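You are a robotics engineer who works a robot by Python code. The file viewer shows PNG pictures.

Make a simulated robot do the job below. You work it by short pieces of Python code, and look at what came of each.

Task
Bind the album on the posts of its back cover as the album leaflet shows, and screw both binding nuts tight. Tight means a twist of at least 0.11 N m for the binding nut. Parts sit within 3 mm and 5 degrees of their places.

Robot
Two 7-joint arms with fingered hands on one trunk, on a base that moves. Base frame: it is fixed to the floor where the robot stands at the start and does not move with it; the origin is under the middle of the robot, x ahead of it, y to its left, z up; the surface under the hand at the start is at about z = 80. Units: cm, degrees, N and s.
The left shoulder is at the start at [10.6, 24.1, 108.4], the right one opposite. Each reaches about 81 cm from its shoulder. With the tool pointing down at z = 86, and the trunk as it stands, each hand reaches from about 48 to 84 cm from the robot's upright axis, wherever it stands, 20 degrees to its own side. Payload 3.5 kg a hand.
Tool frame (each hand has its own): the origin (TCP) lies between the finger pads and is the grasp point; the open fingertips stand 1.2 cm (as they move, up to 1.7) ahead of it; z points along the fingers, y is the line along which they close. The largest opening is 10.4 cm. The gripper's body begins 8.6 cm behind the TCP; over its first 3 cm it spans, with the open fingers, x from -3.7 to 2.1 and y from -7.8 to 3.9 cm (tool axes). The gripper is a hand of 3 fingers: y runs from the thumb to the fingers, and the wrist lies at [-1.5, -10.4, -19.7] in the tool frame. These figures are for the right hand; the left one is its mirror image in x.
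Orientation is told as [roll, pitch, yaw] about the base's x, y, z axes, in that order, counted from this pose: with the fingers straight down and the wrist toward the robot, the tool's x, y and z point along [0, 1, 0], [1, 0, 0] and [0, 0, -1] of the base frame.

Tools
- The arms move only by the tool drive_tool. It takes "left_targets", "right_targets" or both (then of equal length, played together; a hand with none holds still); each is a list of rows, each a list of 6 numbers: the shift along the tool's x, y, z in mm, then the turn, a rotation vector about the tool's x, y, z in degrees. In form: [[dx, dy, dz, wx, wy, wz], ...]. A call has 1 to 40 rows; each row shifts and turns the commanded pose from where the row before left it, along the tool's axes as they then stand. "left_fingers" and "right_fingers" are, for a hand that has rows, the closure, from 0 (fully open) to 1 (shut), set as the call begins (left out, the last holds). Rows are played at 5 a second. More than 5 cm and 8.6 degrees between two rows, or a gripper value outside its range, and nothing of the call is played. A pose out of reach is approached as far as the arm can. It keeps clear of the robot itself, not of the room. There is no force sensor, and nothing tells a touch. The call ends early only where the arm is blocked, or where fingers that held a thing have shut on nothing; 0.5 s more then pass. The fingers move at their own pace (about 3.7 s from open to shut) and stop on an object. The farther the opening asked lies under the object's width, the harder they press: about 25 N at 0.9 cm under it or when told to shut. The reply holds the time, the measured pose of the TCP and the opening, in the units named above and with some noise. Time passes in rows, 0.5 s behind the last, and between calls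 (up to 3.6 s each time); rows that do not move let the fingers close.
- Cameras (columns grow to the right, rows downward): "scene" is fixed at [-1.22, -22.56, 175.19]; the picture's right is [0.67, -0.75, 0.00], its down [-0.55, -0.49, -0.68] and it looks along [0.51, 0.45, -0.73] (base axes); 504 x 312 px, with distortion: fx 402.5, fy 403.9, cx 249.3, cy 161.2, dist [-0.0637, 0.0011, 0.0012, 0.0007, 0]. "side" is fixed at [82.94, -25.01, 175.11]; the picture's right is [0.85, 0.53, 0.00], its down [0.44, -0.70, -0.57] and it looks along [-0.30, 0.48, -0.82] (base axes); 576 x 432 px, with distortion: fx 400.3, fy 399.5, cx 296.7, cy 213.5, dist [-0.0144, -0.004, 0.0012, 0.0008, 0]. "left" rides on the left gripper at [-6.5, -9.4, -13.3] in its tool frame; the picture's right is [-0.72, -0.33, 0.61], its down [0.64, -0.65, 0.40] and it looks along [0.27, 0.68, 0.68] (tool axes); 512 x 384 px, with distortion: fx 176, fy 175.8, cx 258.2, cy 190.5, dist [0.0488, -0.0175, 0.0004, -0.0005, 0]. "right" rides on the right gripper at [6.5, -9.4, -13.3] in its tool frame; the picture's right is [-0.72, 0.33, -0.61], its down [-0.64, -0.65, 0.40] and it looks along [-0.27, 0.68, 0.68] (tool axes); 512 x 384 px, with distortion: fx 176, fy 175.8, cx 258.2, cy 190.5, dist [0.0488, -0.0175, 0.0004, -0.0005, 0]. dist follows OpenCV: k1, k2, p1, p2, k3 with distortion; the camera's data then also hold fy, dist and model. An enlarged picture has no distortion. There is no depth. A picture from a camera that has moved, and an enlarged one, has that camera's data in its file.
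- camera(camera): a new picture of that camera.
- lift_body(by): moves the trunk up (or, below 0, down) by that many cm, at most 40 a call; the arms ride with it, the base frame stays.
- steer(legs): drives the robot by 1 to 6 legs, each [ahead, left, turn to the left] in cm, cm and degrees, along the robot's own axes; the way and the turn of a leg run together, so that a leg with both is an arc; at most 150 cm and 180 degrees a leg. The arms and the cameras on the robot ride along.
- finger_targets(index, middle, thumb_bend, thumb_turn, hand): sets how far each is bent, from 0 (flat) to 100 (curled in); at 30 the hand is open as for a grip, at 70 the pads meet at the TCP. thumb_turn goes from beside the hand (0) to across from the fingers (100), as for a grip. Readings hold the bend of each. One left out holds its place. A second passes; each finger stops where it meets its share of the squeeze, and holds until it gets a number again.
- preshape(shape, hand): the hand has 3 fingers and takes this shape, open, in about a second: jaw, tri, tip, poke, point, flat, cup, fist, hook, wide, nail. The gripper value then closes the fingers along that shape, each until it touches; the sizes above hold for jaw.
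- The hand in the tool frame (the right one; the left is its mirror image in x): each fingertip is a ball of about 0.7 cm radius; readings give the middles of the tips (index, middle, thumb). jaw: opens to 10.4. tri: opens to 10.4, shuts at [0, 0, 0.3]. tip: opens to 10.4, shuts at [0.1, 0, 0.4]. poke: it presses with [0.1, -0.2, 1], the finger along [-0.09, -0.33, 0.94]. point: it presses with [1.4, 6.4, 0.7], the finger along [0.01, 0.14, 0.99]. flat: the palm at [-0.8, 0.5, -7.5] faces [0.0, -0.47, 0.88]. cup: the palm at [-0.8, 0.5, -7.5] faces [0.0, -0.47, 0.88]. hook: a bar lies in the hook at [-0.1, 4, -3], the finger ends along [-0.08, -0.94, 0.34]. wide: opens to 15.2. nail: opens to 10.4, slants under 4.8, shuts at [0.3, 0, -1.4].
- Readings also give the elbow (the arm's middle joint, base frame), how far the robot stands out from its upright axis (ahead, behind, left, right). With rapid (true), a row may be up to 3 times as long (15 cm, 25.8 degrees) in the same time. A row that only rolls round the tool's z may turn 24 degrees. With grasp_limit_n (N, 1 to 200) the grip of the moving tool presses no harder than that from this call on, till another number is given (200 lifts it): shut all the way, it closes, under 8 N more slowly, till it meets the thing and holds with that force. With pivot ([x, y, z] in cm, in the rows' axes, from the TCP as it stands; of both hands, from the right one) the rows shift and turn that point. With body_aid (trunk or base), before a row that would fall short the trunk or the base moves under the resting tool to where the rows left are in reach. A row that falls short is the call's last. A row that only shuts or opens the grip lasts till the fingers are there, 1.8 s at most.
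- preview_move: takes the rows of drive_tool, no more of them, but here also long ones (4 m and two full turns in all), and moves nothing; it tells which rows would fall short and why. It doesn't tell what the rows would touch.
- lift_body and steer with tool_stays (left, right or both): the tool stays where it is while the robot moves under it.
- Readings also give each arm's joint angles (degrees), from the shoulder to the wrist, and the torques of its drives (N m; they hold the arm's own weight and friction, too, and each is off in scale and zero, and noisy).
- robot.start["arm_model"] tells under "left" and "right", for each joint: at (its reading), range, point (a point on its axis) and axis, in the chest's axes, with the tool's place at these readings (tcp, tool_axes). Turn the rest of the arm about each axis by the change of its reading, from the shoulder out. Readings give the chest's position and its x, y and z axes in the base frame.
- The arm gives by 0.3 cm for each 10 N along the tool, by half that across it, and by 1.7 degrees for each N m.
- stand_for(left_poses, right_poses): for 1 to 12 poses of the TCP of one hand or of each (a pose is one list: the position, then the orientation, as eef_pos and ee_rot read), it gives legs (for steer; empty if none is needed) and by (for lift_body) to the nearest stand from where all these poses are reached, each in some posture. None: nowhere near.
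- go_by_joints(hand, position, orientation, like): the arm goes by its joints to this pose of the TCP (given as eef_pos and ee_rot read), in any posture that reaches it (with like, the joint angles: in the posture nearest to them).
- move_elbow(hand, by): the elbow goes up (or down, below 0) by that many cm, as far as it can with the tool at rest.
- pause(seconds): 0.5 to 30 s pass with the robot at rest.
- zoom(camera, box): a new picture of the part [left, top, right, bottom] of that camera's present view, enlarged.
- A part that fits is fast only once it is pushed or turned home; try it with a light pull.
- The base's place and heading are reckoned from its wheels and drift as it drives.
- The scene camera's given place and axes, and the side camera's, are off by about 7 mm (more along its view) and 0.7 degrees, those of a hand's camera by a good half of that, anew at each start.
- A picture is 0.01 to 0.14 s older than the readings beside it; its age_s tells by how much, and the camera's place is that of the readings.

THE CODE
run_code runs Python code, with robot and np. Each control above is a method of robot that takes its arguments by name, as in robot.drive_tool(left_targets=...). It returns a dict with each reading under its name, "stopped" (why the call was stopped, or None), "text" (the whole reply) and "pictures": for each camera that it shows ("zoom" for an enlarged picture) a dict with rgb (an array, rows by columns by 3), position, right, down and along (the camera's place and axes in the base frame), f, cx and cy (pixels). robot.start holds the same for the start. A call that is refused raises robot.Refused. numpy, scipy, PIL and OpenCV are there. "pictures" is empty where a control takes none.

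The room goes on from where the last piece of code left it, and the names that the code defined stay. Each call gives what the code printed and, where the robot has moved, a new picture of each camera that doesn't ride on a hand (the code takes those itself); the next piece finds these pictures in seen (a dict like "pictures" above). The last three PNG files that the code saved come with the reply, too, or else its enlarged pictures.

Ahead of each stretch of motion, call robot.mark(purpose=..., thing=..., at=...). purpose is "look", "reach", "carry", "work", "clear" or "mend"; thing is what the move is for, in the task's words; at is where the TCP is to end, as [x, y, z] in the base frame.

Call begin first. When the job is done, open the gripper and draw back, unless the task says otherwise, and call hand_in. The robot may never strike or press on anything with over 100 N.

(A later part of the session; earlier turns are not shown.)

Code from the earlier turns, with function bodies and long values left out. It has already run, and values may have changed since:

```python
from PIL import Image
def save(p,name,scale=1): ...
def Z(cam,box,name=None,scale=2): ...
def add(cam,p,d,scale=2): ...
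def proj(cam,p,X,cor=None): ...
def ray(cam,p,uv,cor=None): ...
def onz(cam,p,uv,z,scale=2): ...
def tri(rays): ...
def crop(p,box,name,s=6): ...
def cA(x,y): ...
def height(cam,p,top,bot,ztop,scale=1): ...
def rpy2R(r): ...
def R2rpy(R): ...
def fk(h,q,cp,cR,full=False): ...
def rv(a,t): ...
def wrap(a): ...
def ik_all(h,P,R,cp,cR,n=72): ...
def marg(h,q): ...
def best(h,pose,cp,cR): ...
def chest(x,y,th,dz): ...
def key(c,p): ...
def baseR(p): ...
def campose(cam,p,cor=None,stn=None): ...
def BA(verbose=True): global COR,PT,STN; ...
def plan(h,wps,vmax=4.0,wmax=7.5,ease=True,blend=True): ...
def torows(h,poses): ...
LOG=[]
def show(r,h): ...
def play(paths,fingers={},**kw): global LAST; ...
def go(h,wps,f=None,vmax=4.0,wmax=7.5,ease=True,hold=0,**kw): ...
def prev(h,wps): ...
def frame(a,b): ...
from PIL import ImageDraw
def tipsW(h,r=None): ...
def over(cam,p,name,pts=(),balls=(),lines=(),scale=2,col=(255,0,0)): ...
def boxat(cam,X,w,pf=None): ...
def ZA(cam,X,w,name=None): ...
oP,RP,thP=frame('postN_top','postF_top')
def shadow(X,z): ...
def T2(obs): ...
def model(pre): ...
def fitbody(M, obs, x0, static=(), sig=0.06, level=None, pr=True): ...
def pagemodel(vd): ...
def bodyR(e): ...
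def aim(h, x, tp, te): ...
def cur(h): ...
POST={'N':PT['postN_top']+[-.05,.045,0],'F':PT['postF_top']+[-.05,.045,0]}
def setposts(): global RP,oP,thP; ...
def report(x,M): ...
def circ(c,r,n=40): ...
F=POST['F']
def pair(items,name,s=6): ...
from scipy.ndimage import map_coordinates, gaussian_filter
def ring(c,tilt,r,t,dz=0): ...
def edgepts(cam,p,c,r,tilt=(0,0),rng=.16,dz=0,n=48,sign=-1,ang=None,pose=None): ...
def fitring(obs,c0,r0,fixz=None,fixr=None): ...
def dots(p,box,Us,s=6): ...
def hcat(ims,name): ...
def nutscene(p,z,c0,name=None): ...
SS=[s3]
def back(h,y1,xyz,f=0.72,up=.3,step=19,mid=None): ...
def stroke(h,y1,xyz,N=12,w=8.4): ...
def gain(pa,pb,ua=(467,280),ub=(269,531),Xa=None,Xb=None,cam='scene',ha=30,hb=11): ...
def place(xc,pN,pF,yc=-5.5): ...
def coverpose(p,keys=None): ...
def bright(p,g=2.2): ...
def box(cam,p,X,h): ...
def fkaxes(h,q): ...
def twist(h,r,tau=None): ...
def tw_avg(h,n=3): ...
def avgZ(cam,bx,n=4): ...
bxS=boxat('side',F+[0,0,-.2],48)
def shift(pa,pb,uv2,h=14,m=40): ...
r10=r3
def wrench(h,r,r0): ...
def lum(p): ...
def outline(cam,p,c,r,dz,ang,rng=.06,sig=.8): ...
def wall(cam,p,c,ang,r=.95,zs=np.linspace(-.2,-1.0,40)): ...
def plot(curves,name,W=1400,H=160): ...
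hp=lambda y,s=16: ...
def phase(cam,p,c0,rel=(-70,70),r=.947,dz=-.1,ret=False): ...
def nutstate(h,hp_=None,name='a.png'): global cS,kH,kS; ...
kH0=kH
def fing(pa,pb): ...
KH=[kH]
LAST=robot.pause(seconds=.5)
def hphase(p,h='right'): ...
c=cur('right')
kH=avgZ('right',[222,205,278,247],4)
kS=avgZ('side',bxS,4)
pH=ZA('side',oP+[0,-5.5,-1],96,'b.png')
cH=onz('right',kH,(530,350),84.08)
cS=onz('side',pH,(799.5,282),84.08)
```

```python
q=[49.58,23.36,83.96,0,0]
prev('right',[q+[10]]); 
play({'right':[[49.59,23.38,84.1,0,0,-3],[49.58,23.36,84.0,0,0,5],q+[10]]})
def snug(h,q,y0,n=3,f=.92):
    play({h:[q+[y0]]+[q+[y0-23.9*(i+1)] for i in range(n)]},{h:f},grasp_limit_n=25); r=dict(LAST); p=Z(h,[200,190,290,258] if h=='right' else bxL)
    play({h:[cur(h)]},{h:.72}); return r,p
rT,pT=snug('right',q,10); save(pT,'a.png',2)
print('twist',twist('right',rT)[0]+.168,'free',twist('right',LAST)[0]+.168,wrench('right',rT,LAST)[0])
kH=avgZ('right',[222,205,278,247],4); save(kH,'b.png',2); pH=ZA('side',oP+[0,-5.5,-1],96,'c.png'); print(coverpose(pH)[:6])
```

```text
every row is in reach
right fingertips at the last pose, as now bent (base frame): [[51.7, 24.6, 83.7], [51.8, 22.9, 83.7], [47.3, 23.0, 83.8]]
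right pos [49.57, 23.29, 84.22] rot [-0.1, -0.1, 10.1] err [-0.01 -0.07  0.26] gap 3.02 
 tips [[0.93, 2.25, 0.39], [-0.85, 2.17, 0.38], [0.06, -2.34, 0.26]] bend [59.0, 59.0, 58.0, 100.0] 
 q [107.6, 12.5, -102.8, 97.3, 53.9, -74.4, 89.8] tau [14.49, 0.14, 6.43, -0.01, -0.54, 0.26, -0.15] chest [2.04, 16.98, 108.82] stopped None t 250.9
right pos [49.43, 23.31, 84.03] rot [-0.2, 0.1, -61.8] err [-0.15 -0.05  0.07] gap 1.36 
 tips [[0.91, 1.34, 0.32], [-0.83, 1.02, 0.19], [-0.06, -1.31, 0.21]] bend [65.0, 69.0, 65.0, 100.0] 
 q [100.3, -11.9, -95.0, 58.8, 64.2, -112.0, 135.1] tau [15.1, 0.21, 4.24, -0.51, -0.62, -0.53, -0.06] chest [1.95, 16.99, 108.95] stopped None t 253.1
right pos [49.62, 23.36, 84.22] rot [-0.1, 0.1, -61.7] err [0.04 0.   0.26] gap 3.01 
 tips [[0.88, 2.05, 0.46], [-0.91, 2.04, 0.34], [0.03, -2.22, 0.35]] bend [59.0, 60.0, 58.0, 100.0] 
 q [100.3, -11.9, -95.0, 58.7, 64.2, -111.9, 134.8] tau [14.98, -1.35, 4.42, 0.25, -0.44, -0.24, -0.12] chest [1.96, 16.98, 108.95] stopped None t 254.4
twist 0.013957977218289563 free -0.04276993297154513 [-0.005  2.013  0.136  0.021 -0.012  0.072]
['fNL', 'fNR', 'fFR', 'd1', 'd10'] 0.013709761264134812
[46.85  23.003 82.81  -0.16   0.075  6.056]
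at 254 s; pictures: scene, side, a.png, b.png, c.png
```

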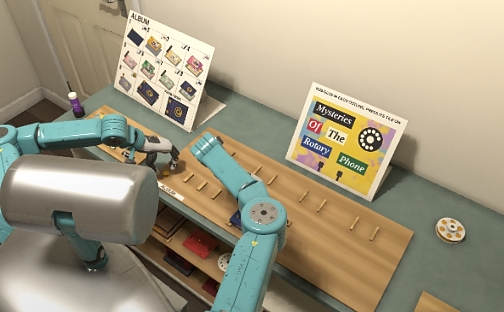

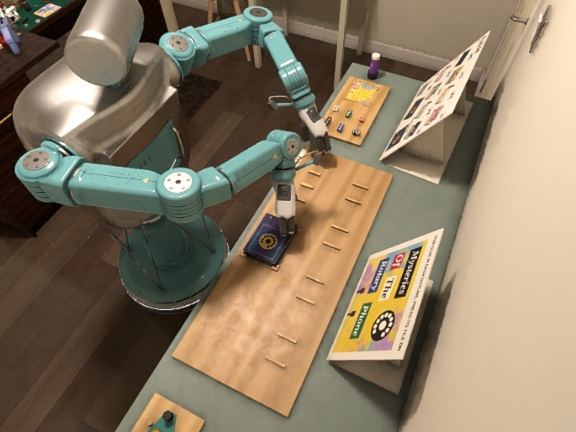

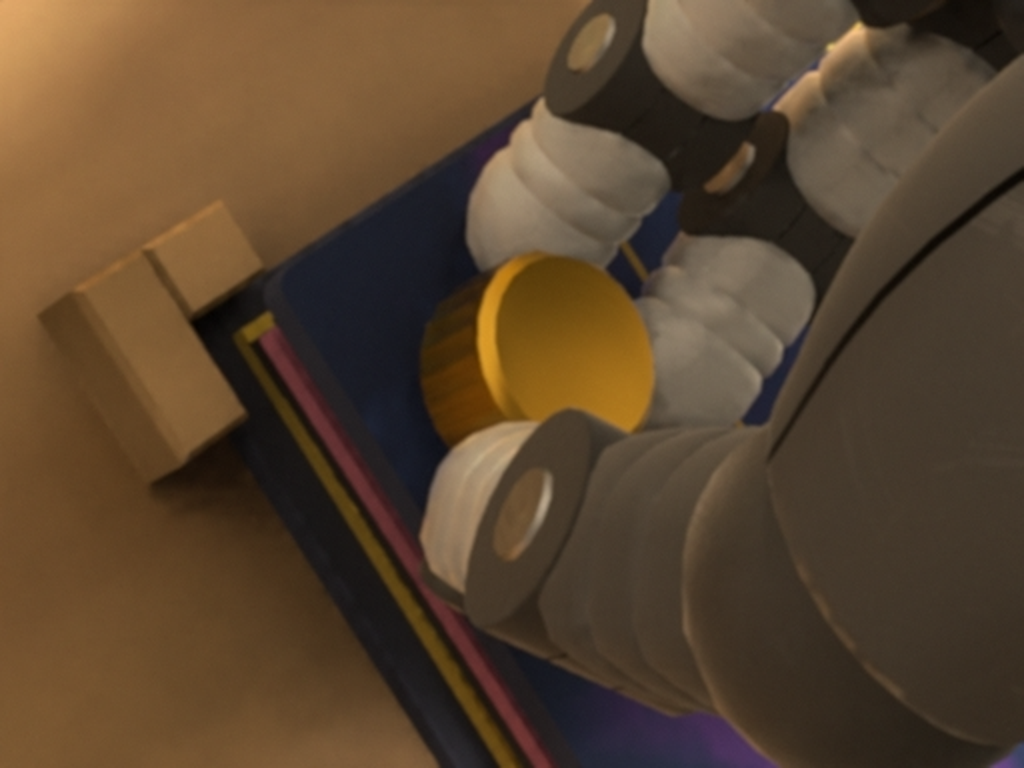

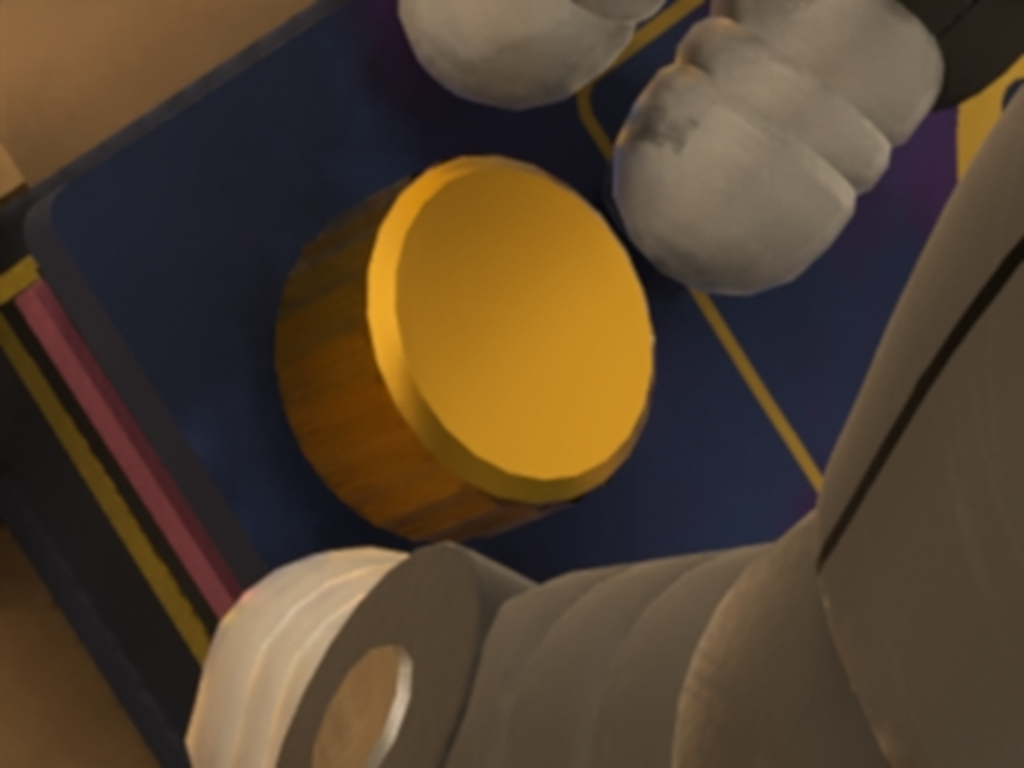

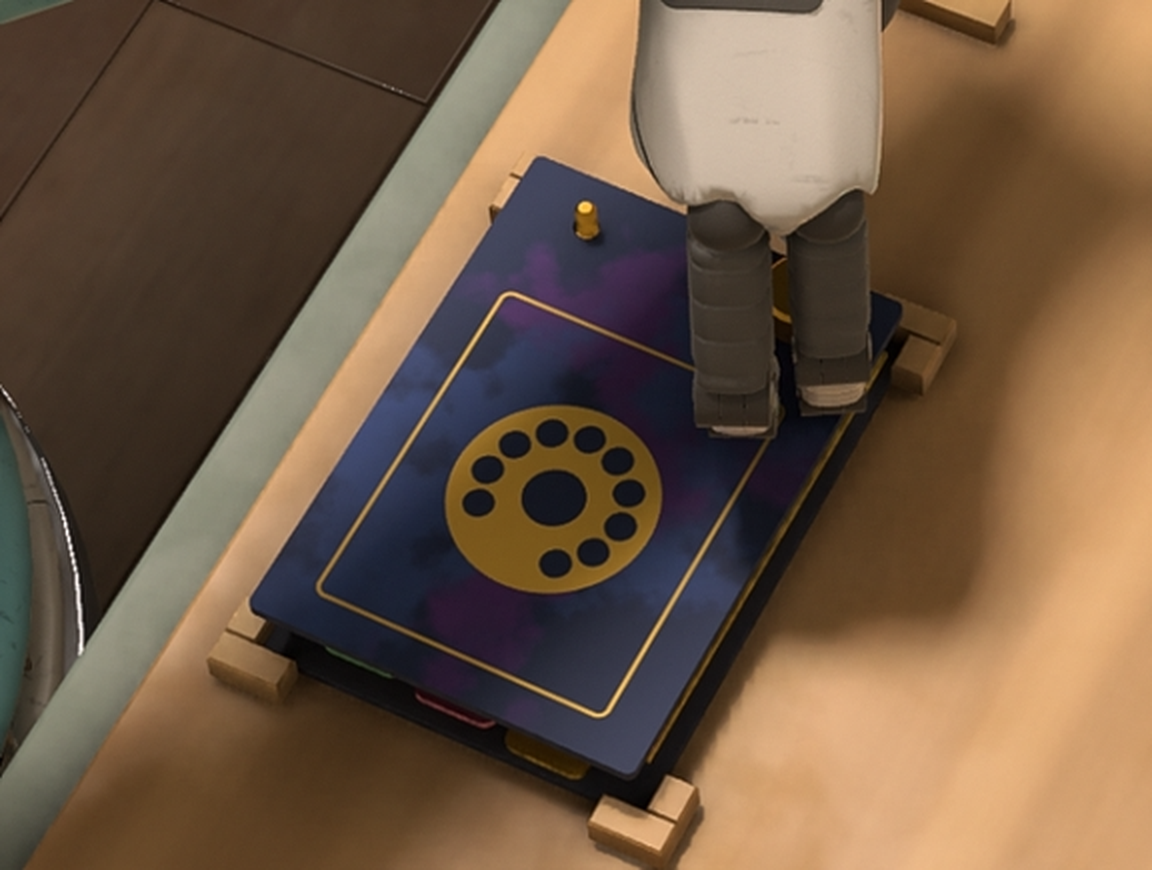

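```python
cH=onz('right',kH,(524,319),84.08); print(cH)
print(phase('right',kH,cH,(-20,70)),phase('right',kH,cH,(-70,70)),phase('right',kH,cH,(140,220),r=.86,dz=0))
c_=onz('right',pT,(575,351),84.08); print(c_,phase('right',pT,c_,(-55,20)))
```

```text
[49.57 23.31 84.08]
(2.6, 0.0025, 0.0007) (2.4, 0.003, 0.0007) (1.1, 0.0029, 0.001)
[49.694 23.322 84.08 ] (1.7, 0.0033, 0.0005)
at 254 s; pictures: none, as the robot has not moved
```

```python
def unwrap(cam,p,c,a0=None,span=85):
    c=phase(cam,p,c,(-20,70),ret=True)[1]; a0=np.degrees(np.arctan2(*(campose(cam,p)[0]-c)[1::-1])); an=np.round(a0)+np.arange(-span,span,.125)
    W=np.log(np.clip(wall(cam,p,c,an,r=.945,zs=np.linspace(-.16,-1.0,60)),1,None)); return an,W-gaussian_filter(W,(0,40),mode='nearest')
k12=avgZ('right',[222,205,278,247],10)
ims=[]; UW={}
for nm,p,c_ in (('now',k12,cH),('r10',r10,onz('right',r10,(588,397),84.08))):
    an,W=unwrap('right',p,c_); UW[nm]=(an,W); im=Image.fromarray(np.clip(128+W*900,0,255).astype(np.uint8)).resize((1360,240)).convert('RGB'); d=ImageDraw.Draw(im)
    for g in np.arange(np.ceil(an[0]/15)*15,an[-1],15): d.text(((g-an[0])*8,0),'|%d'%g,fill=(255,0,0))
    ims.append(im); y=W[10:50].mean(0)[200:-200]; t=np.radians(an[200:-200]); ns=np.arange(15,130,1.)
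    S=np.array([abs((y*np.hanning(len(y))*np.exp(1j*n*t)).mean()) for n in ns]); UW[nm+'S']=(ns,S,nm)
o=Image.new('RGB',(1360,490)); o.paste(ims[0],(0,0)); o.paste(ims[1],(0,250)); o.save('a.png'); plot([UW['nowS'],UW['r10S']],'b.png')
```

```text
at 254 s; pictures: a.png, b.png
```

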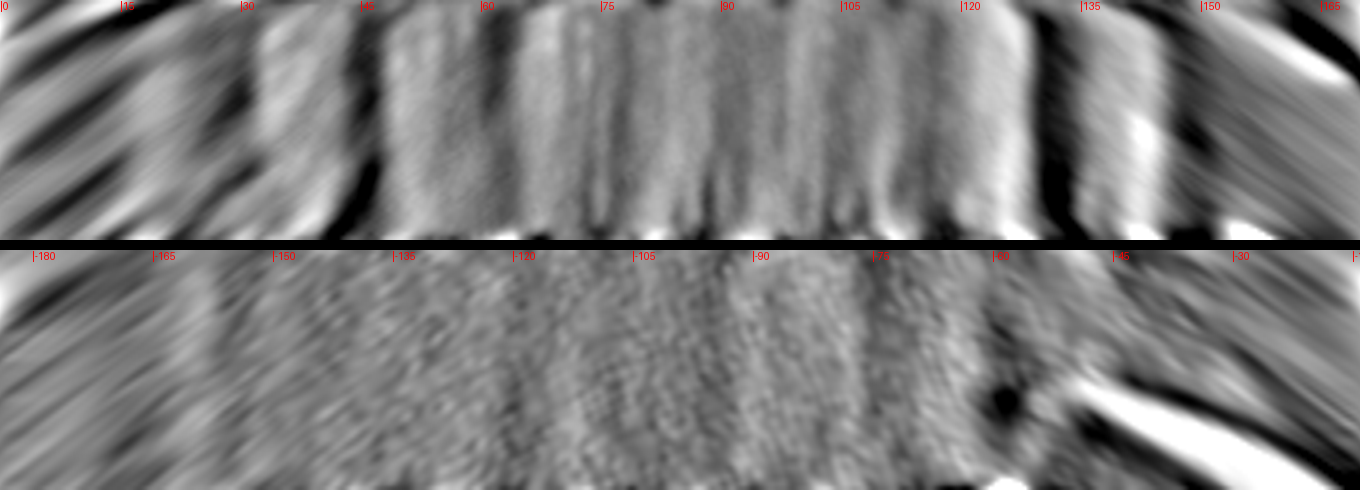

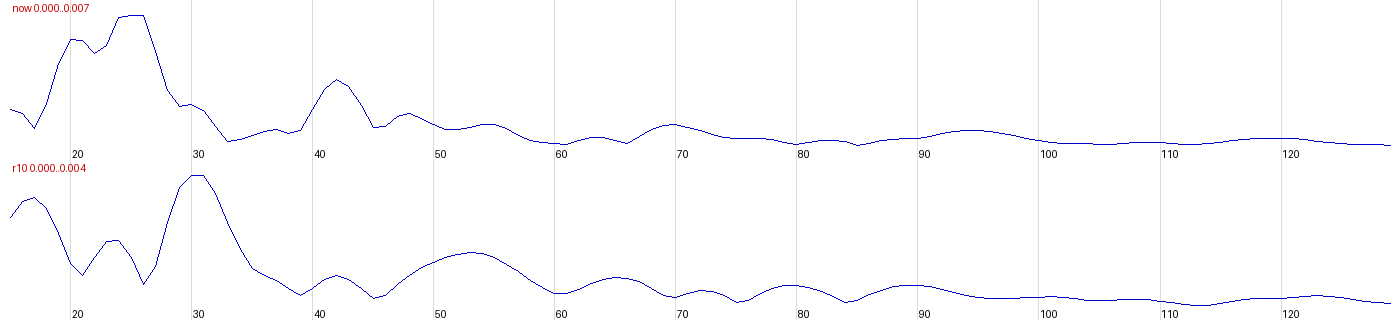

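```python
L=[l[2] for l in LOG[-45:]]
T_=np.array([r['left_joint torques'] for r in L]); print('left idle mean',T_.mean(0),'sd',T_.std(0)); print(T_[-14:,4:].T)
pq=None; rows=[]; seen_=set()
for h,pose,r in LOG:
    if r['clock'] in seen_: continue
    seen_.add(r['clock']); q=np.array(r['right_joint angles']); d=q-pq if pq is not None else q*0; pq=q
    rows.append((r['clock'],h[0],round(r['right_ee_rot'][2]),d[4:].round(1).tolist(),r['right_finger_gap'],r['right_joint torques'][4:],round(twist('right',r)[0],2)))
for r in rows: print(*r)
```

```text
left idle mean [ 8.186  2.863  4.83   0.756 -0.056  0.575 -0.014] sd [0.168 0.231 0.055 0.065 0.019 0.031 0.01 ]
[[-0.06 -0.12 -0.05 -0.06 -0.06 -0.07 -0.07 -0.06 -0.06 -0.08 -0.08 -0.09 -0.05 -0.07]
 [ 0.55  0.62  0.6   0.59  0.57  0.53  0.55  0.58  0.55  0.53  0.56  0.5   0.64  0.55]
 [ 0.   -0.01 -0.02  0.    0.   -0.02 -0.01 -0.01  0.   -0.01 -0.01 -0.01 -0.03  0.  ]]
4.8 r 7 [0.0, -0.0, 0.0] 9.73 [-0.39, 0.36, -0.06] -0.13
6.0 r 7 [-2.1, 2.4, 0.3] 9.73 [-0.52, 0.49, -0.05] -0.14
7.1 r 7 [-0.1, 0.1, 0.1] 8.35 [-0.39, 0.42, -0.14] -0.23
8.2 r 7 [1.4, -2.4, -0.9] 5.4 [-0.44, 0.36, -0.03] -0.09
12.9 r 9 [-1.3, 0.9, -0.1] 9.53 [-0.48, 0.37, -0.08] -0.15
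14.0 r 10 [-2.5, 2.4, 0.5] 9.47 [-0.11, 0.44, -0.08] -0.17
15.8 r 10 [0.4, -0.1, -0.3] 8.38 [-0.33, 0.31, -0.13] -0.2
17.2 r 10 [2.2, -3.0, -1.5] 8.22 [-0.43, 0.49, -0.12] -0.22
19.5 r 6 [-6.6, -24.4, 31.0] 8.42 [-0.53, 0.15, -0.15] -0.23
21.3 r 6 [-3.0, 2.1, 2.6] 8.47 [-0.7, 0.25, -0.16] -0.28
22.1 r 6 [-1.1, 0.1, 0.1] 8.47 [-0.69, 0.15, -0.09] -0.18
23.6 r 6 [0.0, 0.0, 0.0] 10.38 [-0.63, 0.15, -0.13] -0.22
24.4 r 1 [5.1, -2.8, 0.9] 10.38 [-0.54, 0.05, -0.07] -0.13
28.1 r -20 [-2.9, -0.8, 6.6] 2.68 [-0.66, 0.11, -0.07] -0.17
29.4 r -20 [-4.6, 2.0, 1.6] 2.68 [-0.68, 0.07, -0.09] -0.19
30.1 r -20 [-0.3, 0.1, 0.0] 2.68 [-0.4, 0.07, -0.09] -0.16
31.9 r -20 [0.0, 0.0, 0.0] 1.16 [-0.22, 0.22, -0.15] -0.23
32.9 r -20 [2.3, -2.0, -1.2] 1.14 [-0.55, 0.02, -0.15] -0.23
36.6 r 97 [64.7, 30.8, -139.1] 1.06 [0.36, 0.47, -0.14] -0.23
37.4 r 94 [1.2, -1.1, 2.6] 1.06 [0.32, 0.52, -0.17] -0.26
38.6 r 94 [0.0, 0.2, -2.1] 1.05 [0.42, 0.44, -0.1] -0.19
39.6 r 94 [-0.6, 0.6, -0.8] 0.94 [0.37, 0.61, -0.14] -0.22
41.0 r 94 [0.0, 0.1, 0.0] 2.61 [0.46, 0.42, -0.1] -0.2
44.2 r 61 [2.5, 3.7, -7.1] 2.61 [0.31, 0.48, -0.08] -0.13
45.4 l 61 [-0.1, 0.0, 0.1] 2.61 [0.4, 0.47, -0.1] -0.18
47.3 l 61 [0.0, 0.0, 0.0] 2.61 [0.39, 0.47, -0.11] -0.19
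48.6 l 61 [0.0, 0.0, 0.0] 2.61 [0.38, 0.51, -0.11] -0.18
51.3 l 61 [0.1, 0.1, -0.2] 2.61 [0.4, 0.48, -0.14] -0.22
52.0 l 61 [0.0, 0.0, 0.0] 2.61 [0.37, 0.47, -0.1] -0.17
53.2 l 61 [0.0, 0.0, 0.0] 2.61 [0.4, 0.44, -0.13] -0.21
54.1 l 61 [0.0, 0.0, 0.0] 2.61 [0.41, 0.47, -0.14] -0.23
59.3 l 61 [0.0, 0.0, 0.0] 2.61 [0.38, 0.49, -0.11] -0.18
60.3 l 61 [0.0, 0.0, 0.1] 2.61 [0.38, 0.46, -0.11] -0.18
64.4 l 61 [0.0, -0.1, 0.0] 2.61 [0.37, 0.49, -0.11] -0.18
65.7 l 61 [0.0, 0.0, 0.0] 2.61 [0.4, 0.46, -0.12] -0.2
67.5 l 61 [0.0, 0.0, 0.0] 2.61 [0.39, 0.44, -0.12] -0.2
68.6 l 61 [-0.1, 0.0, 0.0] 2.61 [0.38, 0.47, -0.12] -0.2
72.3 l 61 [0.1, 0.1, -0.1] 2.61 [0.42, 0.47, -0.12] -0.2
73.2 l 61 [0.0, 0.0, 0.0] 2.61 [0.43, 0.46, -0.11] -0.19
73.9 l 61 [0.0, 0.0, 0.0] 2.61 [0.38, 0.47, -0.12] -0.2
75.1 l 61 [0.0, 0.0, 0.0] 2.61 [0.4, 0.46, -0.11] -0.19
75.6 l 61 [0.0, 0.0, 0.0] 2.61 [0.4, 0.47, -0.1] -0.17
76.8 l 61 [0.0, 0.0, 0.0] 2.61 [0.39, 0.44, -0.11] -0.19
78.1 l 61 [0.0, 0.0, 0.0] 2.61 [0.36, 0.46, -0.09] -0.15
81.9 l 61 [0.0, 0.0, -0.1] 2.61 [0.46, 0.47, -0.12] -0.21
82.9 l 61 [0.0, 0.0, 0.0] 2.61 [0.42, 0.49, -0.14] -0.23
84.7 l 61 [0.0, 0.0, 0.0] 2.61 [0.38, 0.49, -0.12] -0.19
86.1 l 61 [0.0, 0.0, 0.1] 2.61 [0.35, 0.42, -0.09] -0.16
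88.3 l 61 [0.0, 0.0, 0.0] 2.61 [0.4, 0.49, -0.12] -0.2
89.0 l 61 [0.0, 0.0, 0.0] 2.61 [0.39, 0.46, -0.11] -0.19
90.1 l 61 [0.0, 0.0, 0.0] 2.61 [0.39, 0.43, -0.1] -0.18
90.8 l 61 [0.0, 0.0, 0.0] 2.61 [0.4, 0.47, -0.13] -0.21
92.9 l 61 [0.0, 0.0, 0.0] 2.61 [0.39, 0.47, -0.12] -0.2
93.8 l 61 [0.0, 0.0, 0.0] 2.61 [0.35, 0.46, -0.07] -0.13
97.7 l 61 [0.0, -0.1, 0.1] 2.61 [0.36, 0.46, -0.1] -0.17
98.8 r 61 [0.1, 2.4, -2.0] 2.65 [0.09, 0.43, -0.2] -0.23
101.2 r 61 [-0.1, 0.0, 0.1] 1.13 [0.11, 0.36, -0.1] -0.12
102.2 r 61 [-0.6, -2.5, 1.7] 1.12 [0.46, 0.38, -0.16] -0.27
105.3 r 97 [-1.6, -4.6, 7.2] 1.11 [0.33, 0.56, -0.08] -0.14
106.0 r 97 [0.4, -0.4, -1.5] 1.11 [0.44, 0.41, -0.14] -0.24
107.2 r 96 [0.5, -0.6, -0.3] 1.11 [0.38, 0.48, -0.07] -0.14
107.8 r 96 [-0.2, 0.2, -0.2] 1.11 [0.44, 0.47, -0.12] -0.21
109.1 r 96 [0.0, 0.0, 0.0] 2.5 [0.47, 0.44, -0.09] -0.18
110.4 r 87 [-5.3, 5.5, 15.3] 10.0 [0.37, 0.5, -0.11] -0.22
114.4 r 7 [-37.5, 5.5, 70.4] 10.36 [-0.22, 0.56, -0.16] -0.27
115.5 r 7 [-1.3, 2.4, 0.0] 10.31 [-0.09, 0.44, -0.09] -0.18
117.1 r 7 [0.0, 0.0, -0.1] 9.15 [-0.05, 0.11, -0.15] -0.19
118.4 r 7 [1.6, -3.1, -1.3] 9.12 [-0.17, 0.53, -0.15] -0.25
121.3 r 7 [-16.5, -29.7, 52.0] 9.01 [-0.59, 0.19, -0.17] -0.27
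122.1 r 7 [-0.6, -1.7, -0.2] 9.23 [-0.65, 0.04, -0.06] -0.13
123.3 r 6 [-0.2, 0.8, 0.0] 9.16 [-0.62, 0.09, -0.1] -0.18
125.0 r 6 [3.7, -2.0, -2.1] 9.85 [-0.52, 0.1, -0.16] -0.24
128.3 r 100 [61.4, 12.1, -158.5] 3.38 [0.43, 0.38, -0.08] -0.11
129.4 r 100 [-1.0, 1.1, -1.4] 3.38 [0.34, 0.26, -0.19] -0.24
131.2 r 100 [0.0, -0.1, 0.0] 1.2 [-0.1, 0.28, -0.19] -0.17
133.5 r 100 [-4.5, 8.0, 21.6] 1.01 [0.52, 0.39, -0.15] -0.26
134.6 r 100 [-0.4, 0.5, -0.3] 0.77 [0.43, 0.52, -0.11] -0.18
135.4 r 100 [1.0, 1.0, -0.6] 0.82 [0.54, 0.55, -0.12] -0.21
140.2 r -65 [-46.3, -52.3, 182.2] 1.0 [-0.41, -0.32, -0.06] -0.13
144.0 r 105 [45.7, 47.0, -189.1] 2.82 [0.43, 0.34, -0.15] -0.22
144.9 r 105 [0.0, -0.1, -0.2] 0.81 [0.22, 0.13, -0.08] -0.12
149.7 r -65 [-48.9, -47.9, 188.4] 0.9 [-0.83, -0.15, -0.01] -0.16
153.4 r 105 [50.4, 48.1, -189.1] 2.75 [0.37, 0.42, -0.07] -0.11
158.6 r -75 [-44.7, -48.2, 193.3] 0.78 [-1.02, 0.01, 0.06] -0.13
159.7 r -75 [0.3, -0.6, 0.9] 0.78 [-0.4, -0.36, -0.11] -0.19
163.9 r 115 [47.9, 41.3, -206.9] 2.72 [0.45, 0.36, -0.09] -0.12
170.2 r -70 [-52.7, -41.8, 204.5] 1.07 [-0.22, -1.27, -0.2] -0.2
174.2 r 115 [51.8, 41.3, -204.2] 2.97 [0.46, 0.38, -0.06] -0.09
180.6 r -64 [-51.1, -39.1, 201.8] 1.3 [-0.58, -0.42, -0.08] -0.18
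184.5 r 115 [50.6, 39.2, -201.5] 3.01 [0.47, 0.34, -0.08] -0.12
190.7 r -64 [-50.8, -39.4, 201.6] 1.11 [-0.45, -0.56, -0.09] -0.15
194.7 r 115 [51.3, 39.1, -202.1] 2.91 [0.46, 0.37, -0.06] -0.09
200.9 r -64 [-52.0, -39.3, 201.7] 1.09 [-0.51, -0.54, -0.07] -0.14
204.9 r 115 [52.1, 39.6, -201.5] 2.88 [0.48, 0.19, -0.14] -0.21
208.4 r 45 [-49.8, 23.7, 116.2] 1.15 [-0.26, 0.28, -0.07] -0.11
210.4 r -10 [-8.0, -37.1, 56.1] 1.15 [-0.56, -0.1, -0.03] -0.09
212.3 r -64 [8.5, -25.2, 29.8] 1.16 [-0.54, -0.32, -0.14] -0.25
216.3 r 115 [49.8, 38.5, -202.7] 2.91 [0.47, 0.37, -0.06] -0.09
219.8 r 35 [-57.6, 15.4, 129.3] 1.06 [-0.56, 0.29, -0.09] -0.15
222.9 r -64 [5.5, -55.1, 72.7] 1.03 [-0.39, -0.56, 0.03] 0.0
228.3 r 115 [52.2, 40.0, -201.8] 2.84 [0.44, 0.21, -0.06] -0.11
231.9 r 71 [-26.8, 27.6, 69.6] 0.86 [-0.61, 1.16, -0.05] -0.01
234.5 r 30 [-32.1, -14.8, 66.6] 0.42 [0.18, -1.44, -0.38] -0.14
236.0 r 38 [5.8, 3.1, -10.5] 3.25 [-0.33, 0.45, -0.09] -0.18
238.5 r 115 [54.4, -15.0, -125.3] 3.25 [0.57, 0.25, -0.1] -0.17
241.7 r 25 [-61.3, 9.2, 142.8] 1.12 [-0.59, -1.44, -0.33] -0.11
242.9 r 25 [0.9, -0.3, -0.7] 3.02 [-0.42, 0.38, -0.16] -0.26
243.8 r 25 [-0.1, 0.1, 0.0] 2.26 [-0.77, 0.37, -0.05] -0.15
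245.4 r 25 [-0.3, 0.1, 0.2] 1.06 [-0.61, 0.25, -0.14] -0.22
246.1 r 13 [-1.9, -9.1, 11.8] 1.12 [-0.58, -0.26, -0.22] -0.23
246.9 r 13 [0.1, 0.0, -0.2] 1.12 [-0.53, -0.2, -0.19] -0.21
248.2 r -10 [2.5, -15.3, 19.2] 1.28 [0.0, -1.37, -0.2] -0.02
249.9 r -11 [0.1, -0.2, -0.1] 2.94 [-0.62, 0.1, -0.16] -0.27
250.9 r 10 [-2.4, 13.4, -16.3] 3.02 [-0.54, 0.26, -0.15] -0.25
253.1 r -62 [10.3, -37.6, 45.3] 1.36 [-0.62, -0.53, -0.06] -0.15
254.4 r -62 [0.0, 0.1, -0.3] 3.01 [-0.44, -0.24, -0.12] -0.21
at 254 s; pictures: none, as the robot has not moved
```

```python
c=cur('right')
P=[[49.64,23.38,84.2,0,0,c[5]+8]]+[[49.64,23.38,84.2,0,0,y] for y in np.linspace(c[5]+8,104,10)[1:]]+[[49.67,23.38,84.08,0,0,112],[49.69,23.38,84.03,0,0,115]]
play({'right':P})
r3=Z('right',[200,190,290,258],'b.png'); s3=ZA('scene',F+[0,-1,0.5],60); SS.append(s3)
def gain(pa,pb,ua=(467,280),ub=(269,531),Xa=None,Xb=None,cam='scene',ha=30,hb=11):
    Xa=F+[0,0,.5] if Xa is None else Xa; Xb=POST['N']-[0,0,.3] if Xb is None else Xb
    a=shift(pa,pb,ua,ha,m=80); b=shift(pa,pb,ub,hb,m=80); E=bodyR([0,0,thP])
    J=lambda X:np.array([(proj(cam,pa,X+.1*e)-proj(cam,pa,X))*20 for e in E.T]).T
    Ja,Jb=J(Xa),J(Xb); t=np.linalg.solve(Jb[:,:2],b[0]); s=np.linalg.solve(Ja[:,1:],a[0]-Ja[:,0]*t[0])
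    print('album shift',t,'twist',np.degrees((s[0]-t[1])/((Xa-Xb)@E[:,0])).round(2),'dz',s[1].round(3),'match',round(a[1],3),round(b[1],3))
for s in SS[-5:-2]: gain(s,s3)
gain(SS[-2],s3,ua=(480,300),ub=(283,549))
print(phase('right',r3,onz('right',r3,np.array((588,397))+shift(r10,r3,(588,397),45,m=80)[0],84.08),(-50,70)))
pair([(s,[190,105,300,225]) for s in SS[-3:]],'a.png',4)
```

```text
right pos [49.63, 23.25, 84.23] rot [-0.1, -0.1, 115.1] err [-0.06 -0.13  0.2 ] gap 2.99 
 tips [[0.88, 2.05, 0.46], [-0.82, 2.16, 0.25], [0.03, -2.22, 0.35]] bend [59.0, 60.0, 58.0, 100.0] 
 q [96.0, 10.8, -84.4, 58.6, 115.0, -72.7, -66.8] tau [16.22, -0.57, 5.24, 1.21, 0.44, 0.36, -0.07] chest [2.04, 17.0, 108.91] stopped None t 257.4
album shift [-0.024 -0.408] twist -0.16 dz -0.053 match 0.995 0.994
album shift [ 0.031 -0.406] twist -0.23 dz -0.019 match 0.986 0.995
album shift [-0.044 -0.442] twist 0.1 dz 0.001 match 0.993 0.993
album shift [ 0.077 -0.122] twist -0.35 dz -0.005 match 0.995 0.992
(1.8, 0.0027, 0.0006)
at 257 s; pictures: scene, side, b.png, a.png
```

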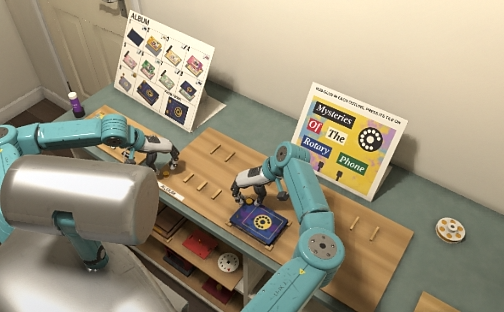

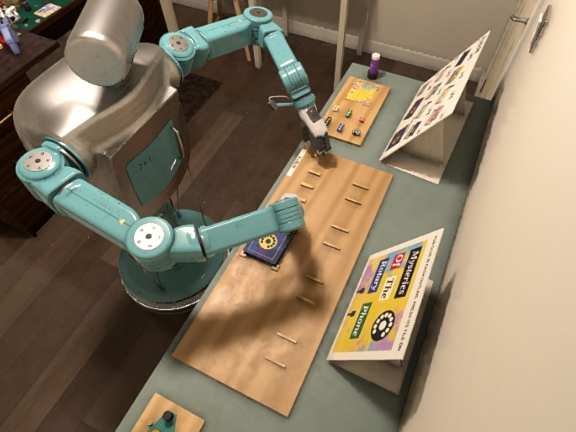

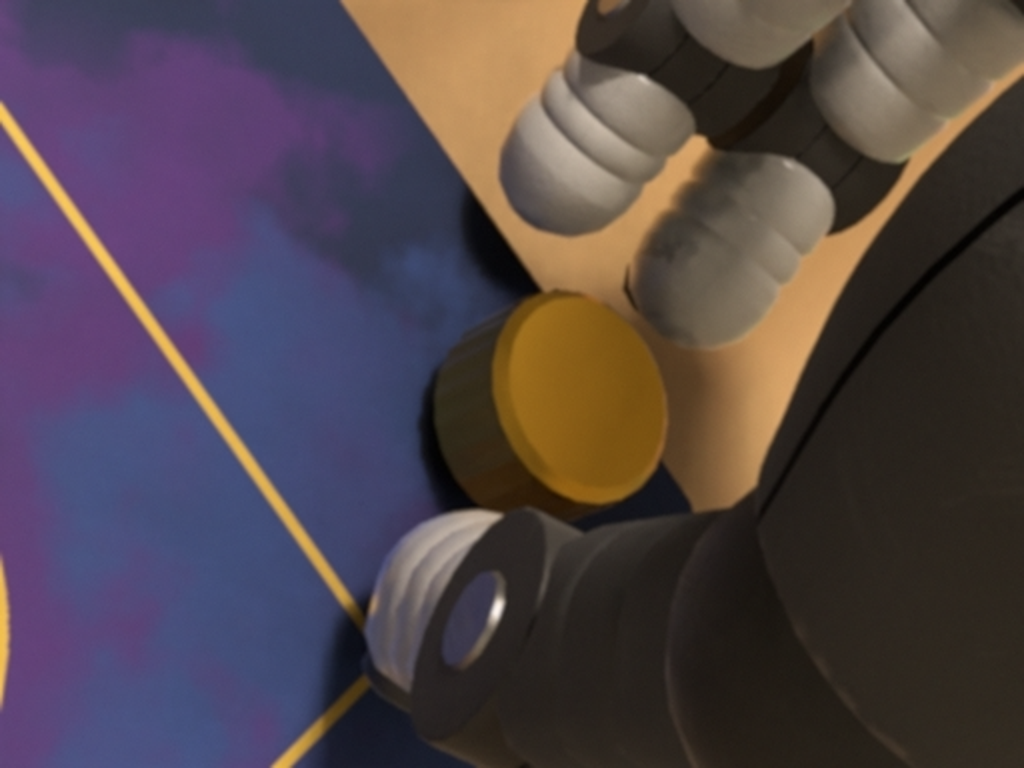

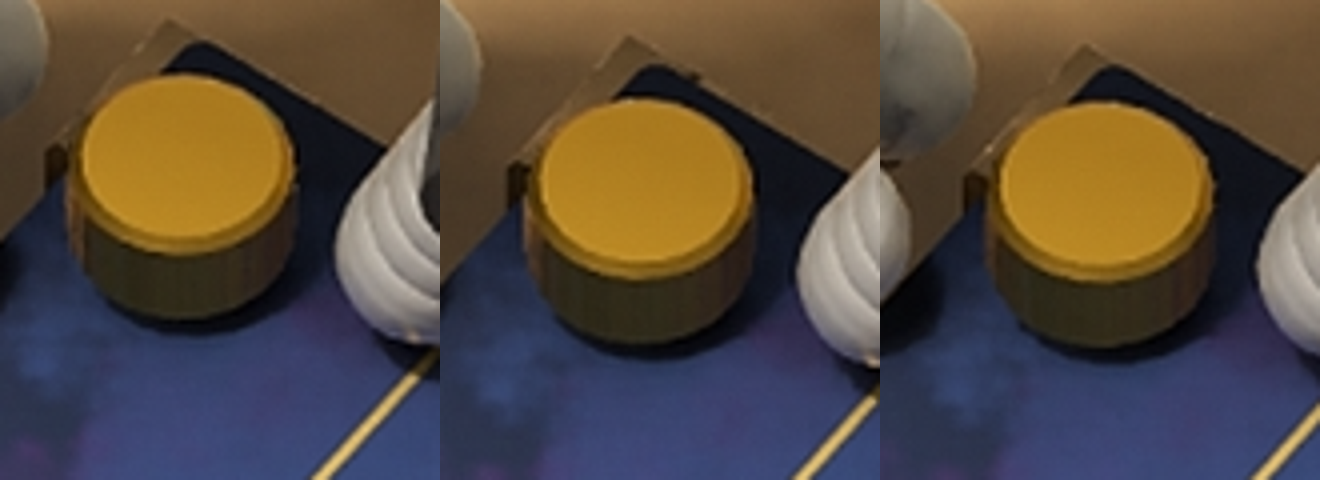

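```python
q=[49.64,23.36,83.96,0,0]
play({'right':[[49.66,23.37,84.03,0,0,107]]+[[49.66,23.37,84.03,0,0,y] for y in (86,65,44)]+[q+[36]]},{'right':.76})
rA=Z('right',[200,190,290,258])
try: play({'right':[q+[36]]+[q+[y] for y in (6,-24,-54,-61.5)]},{'right':.945},grasp_limit_n=25,rapid=True)
except robot.Refused as e:
    print(e); play({'right':[q+[36]]+[q+[y] for y in (12.1,-11.8,-35.7,-57,-61.5)]},{'right':.945},grasp_limit_n=25)
rT=dict(LAST); pT=Z('right',[200,190,290,258])
play({'right':[cur('right')]},{'right':.72})
print('twist',twist('right',rT)[0]+.19,'free',twist('right',LAST)[0]+.19,wrench('right',rT,LAST)[0])
pair([(rA,[180,0,420,380]),(pT,[180,0,420,380])],'a.png',2)
kH=avgZ('right',[222,205,278,247],4); save(kH,'b.png',2); pH=ZA('side',oP+[0,-5.5,-1],96,'c.png'); print(coverpose(pH)[:6])
c_=onz('right',kH,np.array((524,319))+shift(k12,kH,(500,330),80,m=120)[0],84.08); print(phase('right',kH,c_,(-70,70)))
```

```text
right pos [49.72, 23.24, 84.22] rot [0.3, -0.4, 35.9] err [ 0.08 -0.12  0.26] gap 2.68 
 tips [[1.0, 1.88, 0.45], [-0.77, 1.86, 0.33], [-0.01, -2.12, 0.28]] bend [61.0, 61.0, 60.0, 100.0] 
 q [103.3, 20.2, -98.0, 98.3, 56.5, -59.4, 59.7] tau [14.72, -1.03, 6.45, 0.44, -0.45, 0.37, -0.08] chest [2.05, 16.99, 108.93] stopped None t 258.9
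row 2 steps farther than a row can; nothing moved
right pos [49.45, 23.34, 84.1] rot [-0.2, 0.2, -61.5] err [-0.19 -0.02  0.14] gap 1.23 
 tips [[0.85, 1.24, 0.33], [-0.9, 1.05, 0.2], [-0.12, -1.18, 0.24]] bend [67.0, 70.0, 65.0, 100.0] 
 q [98.0, -11.9, -90.9, 58.6, 59.2, -114.3, 133.3] tau [15.58, 0.4, 3.93, 0.19, -0.85, -0.39, 0.07] chest [2.03, 17.0, 108.91] stopped None t 261.4
right pos [49.67, 23.34, 84.06] rot [-0.1, 0.3, -61.6] err [ 0.03 -0.02  0.1 ] gap 2.83 
 tips [[0.83, 2.21, 0.43], [-0.91, 2.09, 0.4], [-0.04, -2.31, 0.26]] bend [59.0, 59.0, 59.0, 100.0] 
 q [98.0, -11.9, -90.9, 58.4, 59.2, -114.2, 133.2] tau [15.37, -1.78, 4.36, 0.69, -0.45, -0.22, -0.12] chest [2.05, 17.0, 108.91] stopped None t 262.8
twist 0.1378149544314078 free -0.02445328064891819 [1.109 2.515 0.762 0.012 0.003 0.148]
['fNL', 'fNR', 'fFR', 'd1', 'd10'] 0.014552081640330172
[46.848 23.008 82.81  -0.16   0.075  6.186]
(7.1, 0.0032, 0.0007)
at 263 s; pictures: scene, side, a.png, b.png, c.png
```

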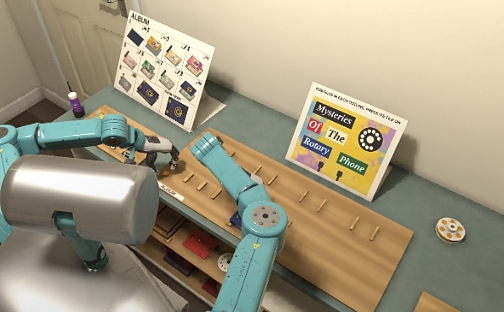

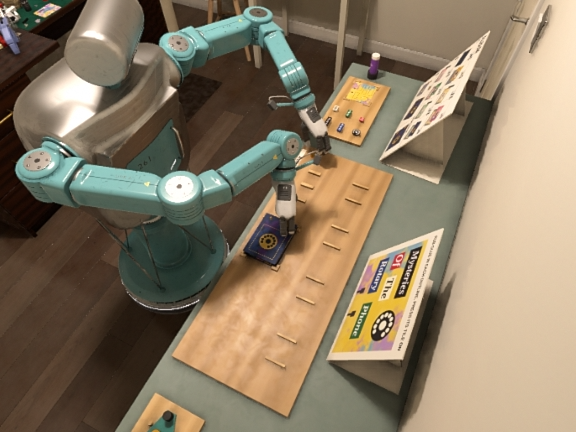

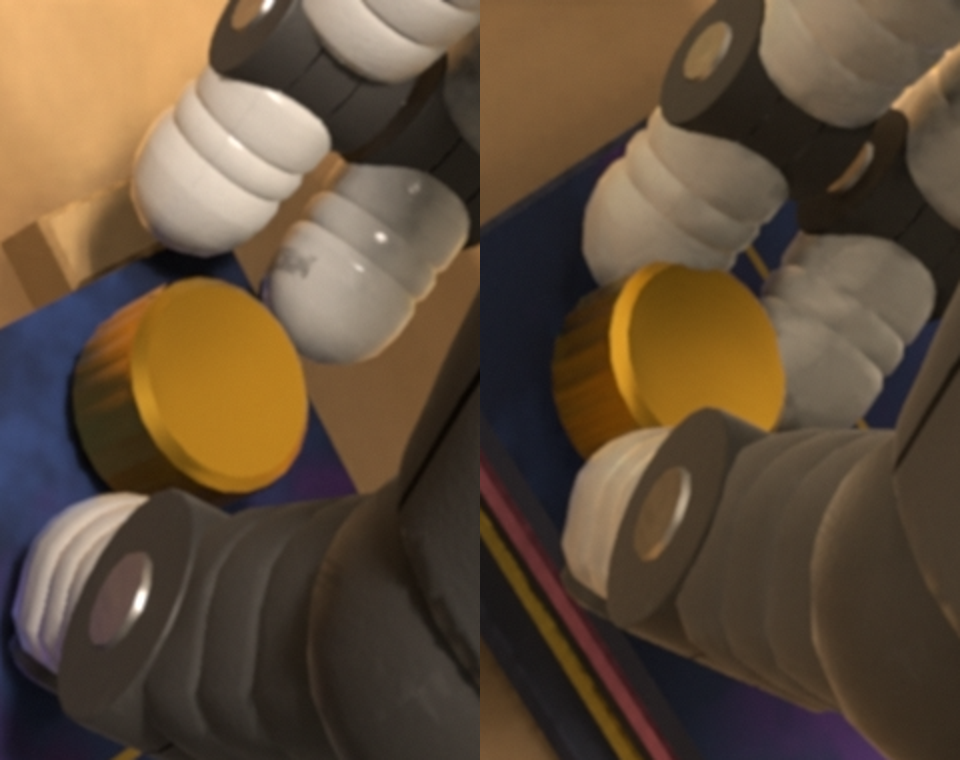

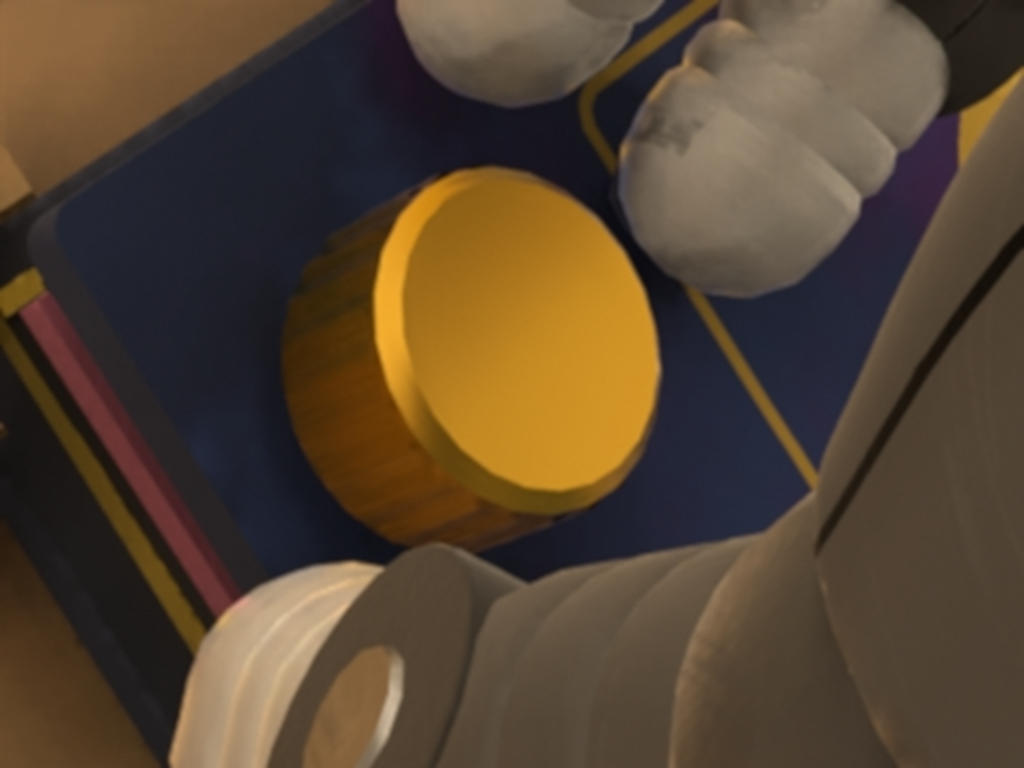

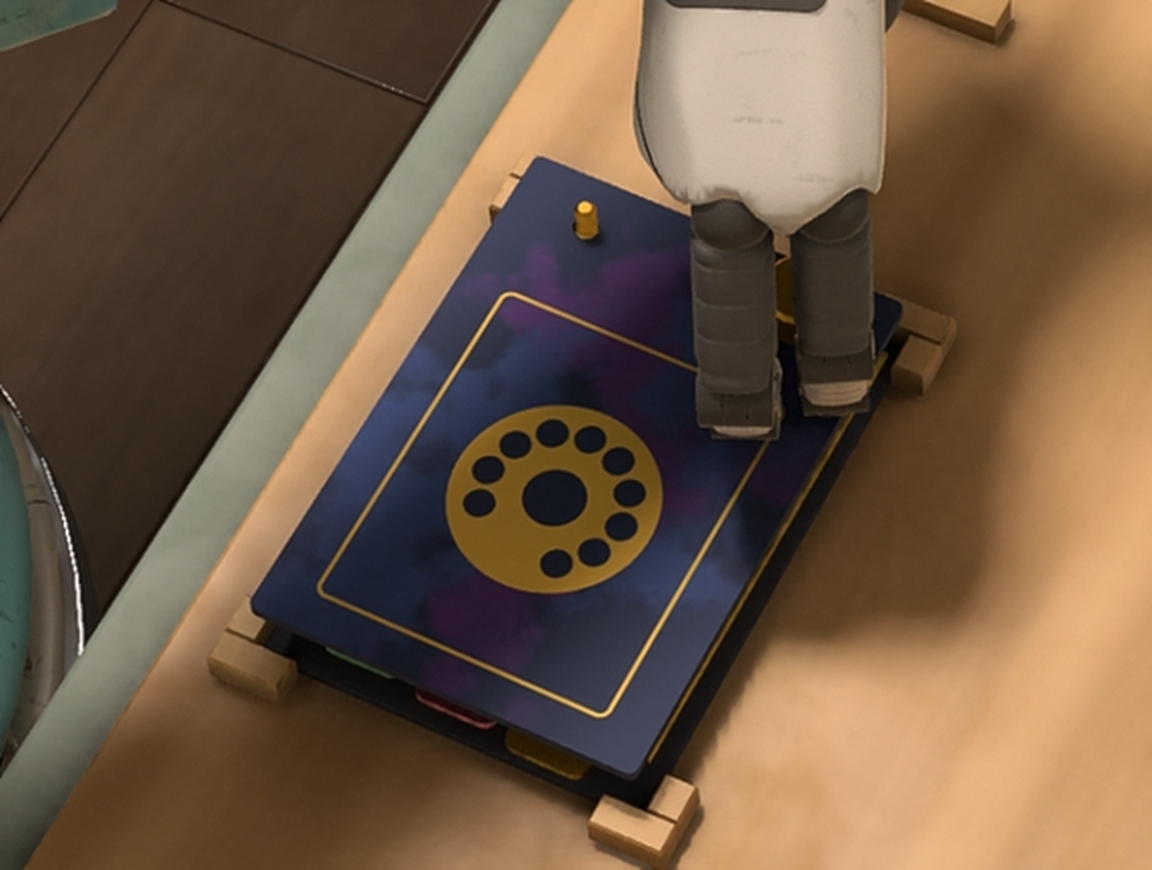

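```python
k13=avgZ('right',[222,205,278,247],10); ims=[]; CV=[]
for nm,p,cc in (('before',k12,cH),('after',k13,c_)):
    cc=phase('right',p,cc,(-70,70),ret=True)[1]; an=np.arange(0,170,.125)
    W=np.log(np.clip(wall('right',p,cc,an,r=.95,zs=np.linspace(-.05,-1.15,80)),1,None)); W=W-gaussian_filter(W,(0,40),mode='nearest')
    im=Image.fromarray(np.clip(128+W*700,0,255).astype(np.uint8)).resize((1360,240)).convert('RGB'); d=ImageDraw.Draw(im)
    for g in np.arange(0,170,15): d.text((g*8,0),'|%d'%g,fill=(255,0,0))
    ims.append(im); a2=np.arange(0,170,.5)
    CV+= [(a2,np.clip(hp(outline('right',p,cc,.95,-1.06,a2,.08)[0]),-.015,.015),nm+' bottom'),(a2,np.clip(hp(outline('right',p,cc,.947,-.1,a2,.05)[0]),-.015,.015),nm+' near')]
o=Image.new('RGB',(1360,490)); o.paste(ims[0],(0,0)); o.paste(ims[1],(0,250)); o.save('a.png'); plot(CV,'b.png')
pair([(bright(k12,1.8),[125,65,345,285]),(bright(k13,1.8),[128,71,348,291])],'c.png',3)
```

```text
at 267 s; pictures: a.png, b.png, c.png
```

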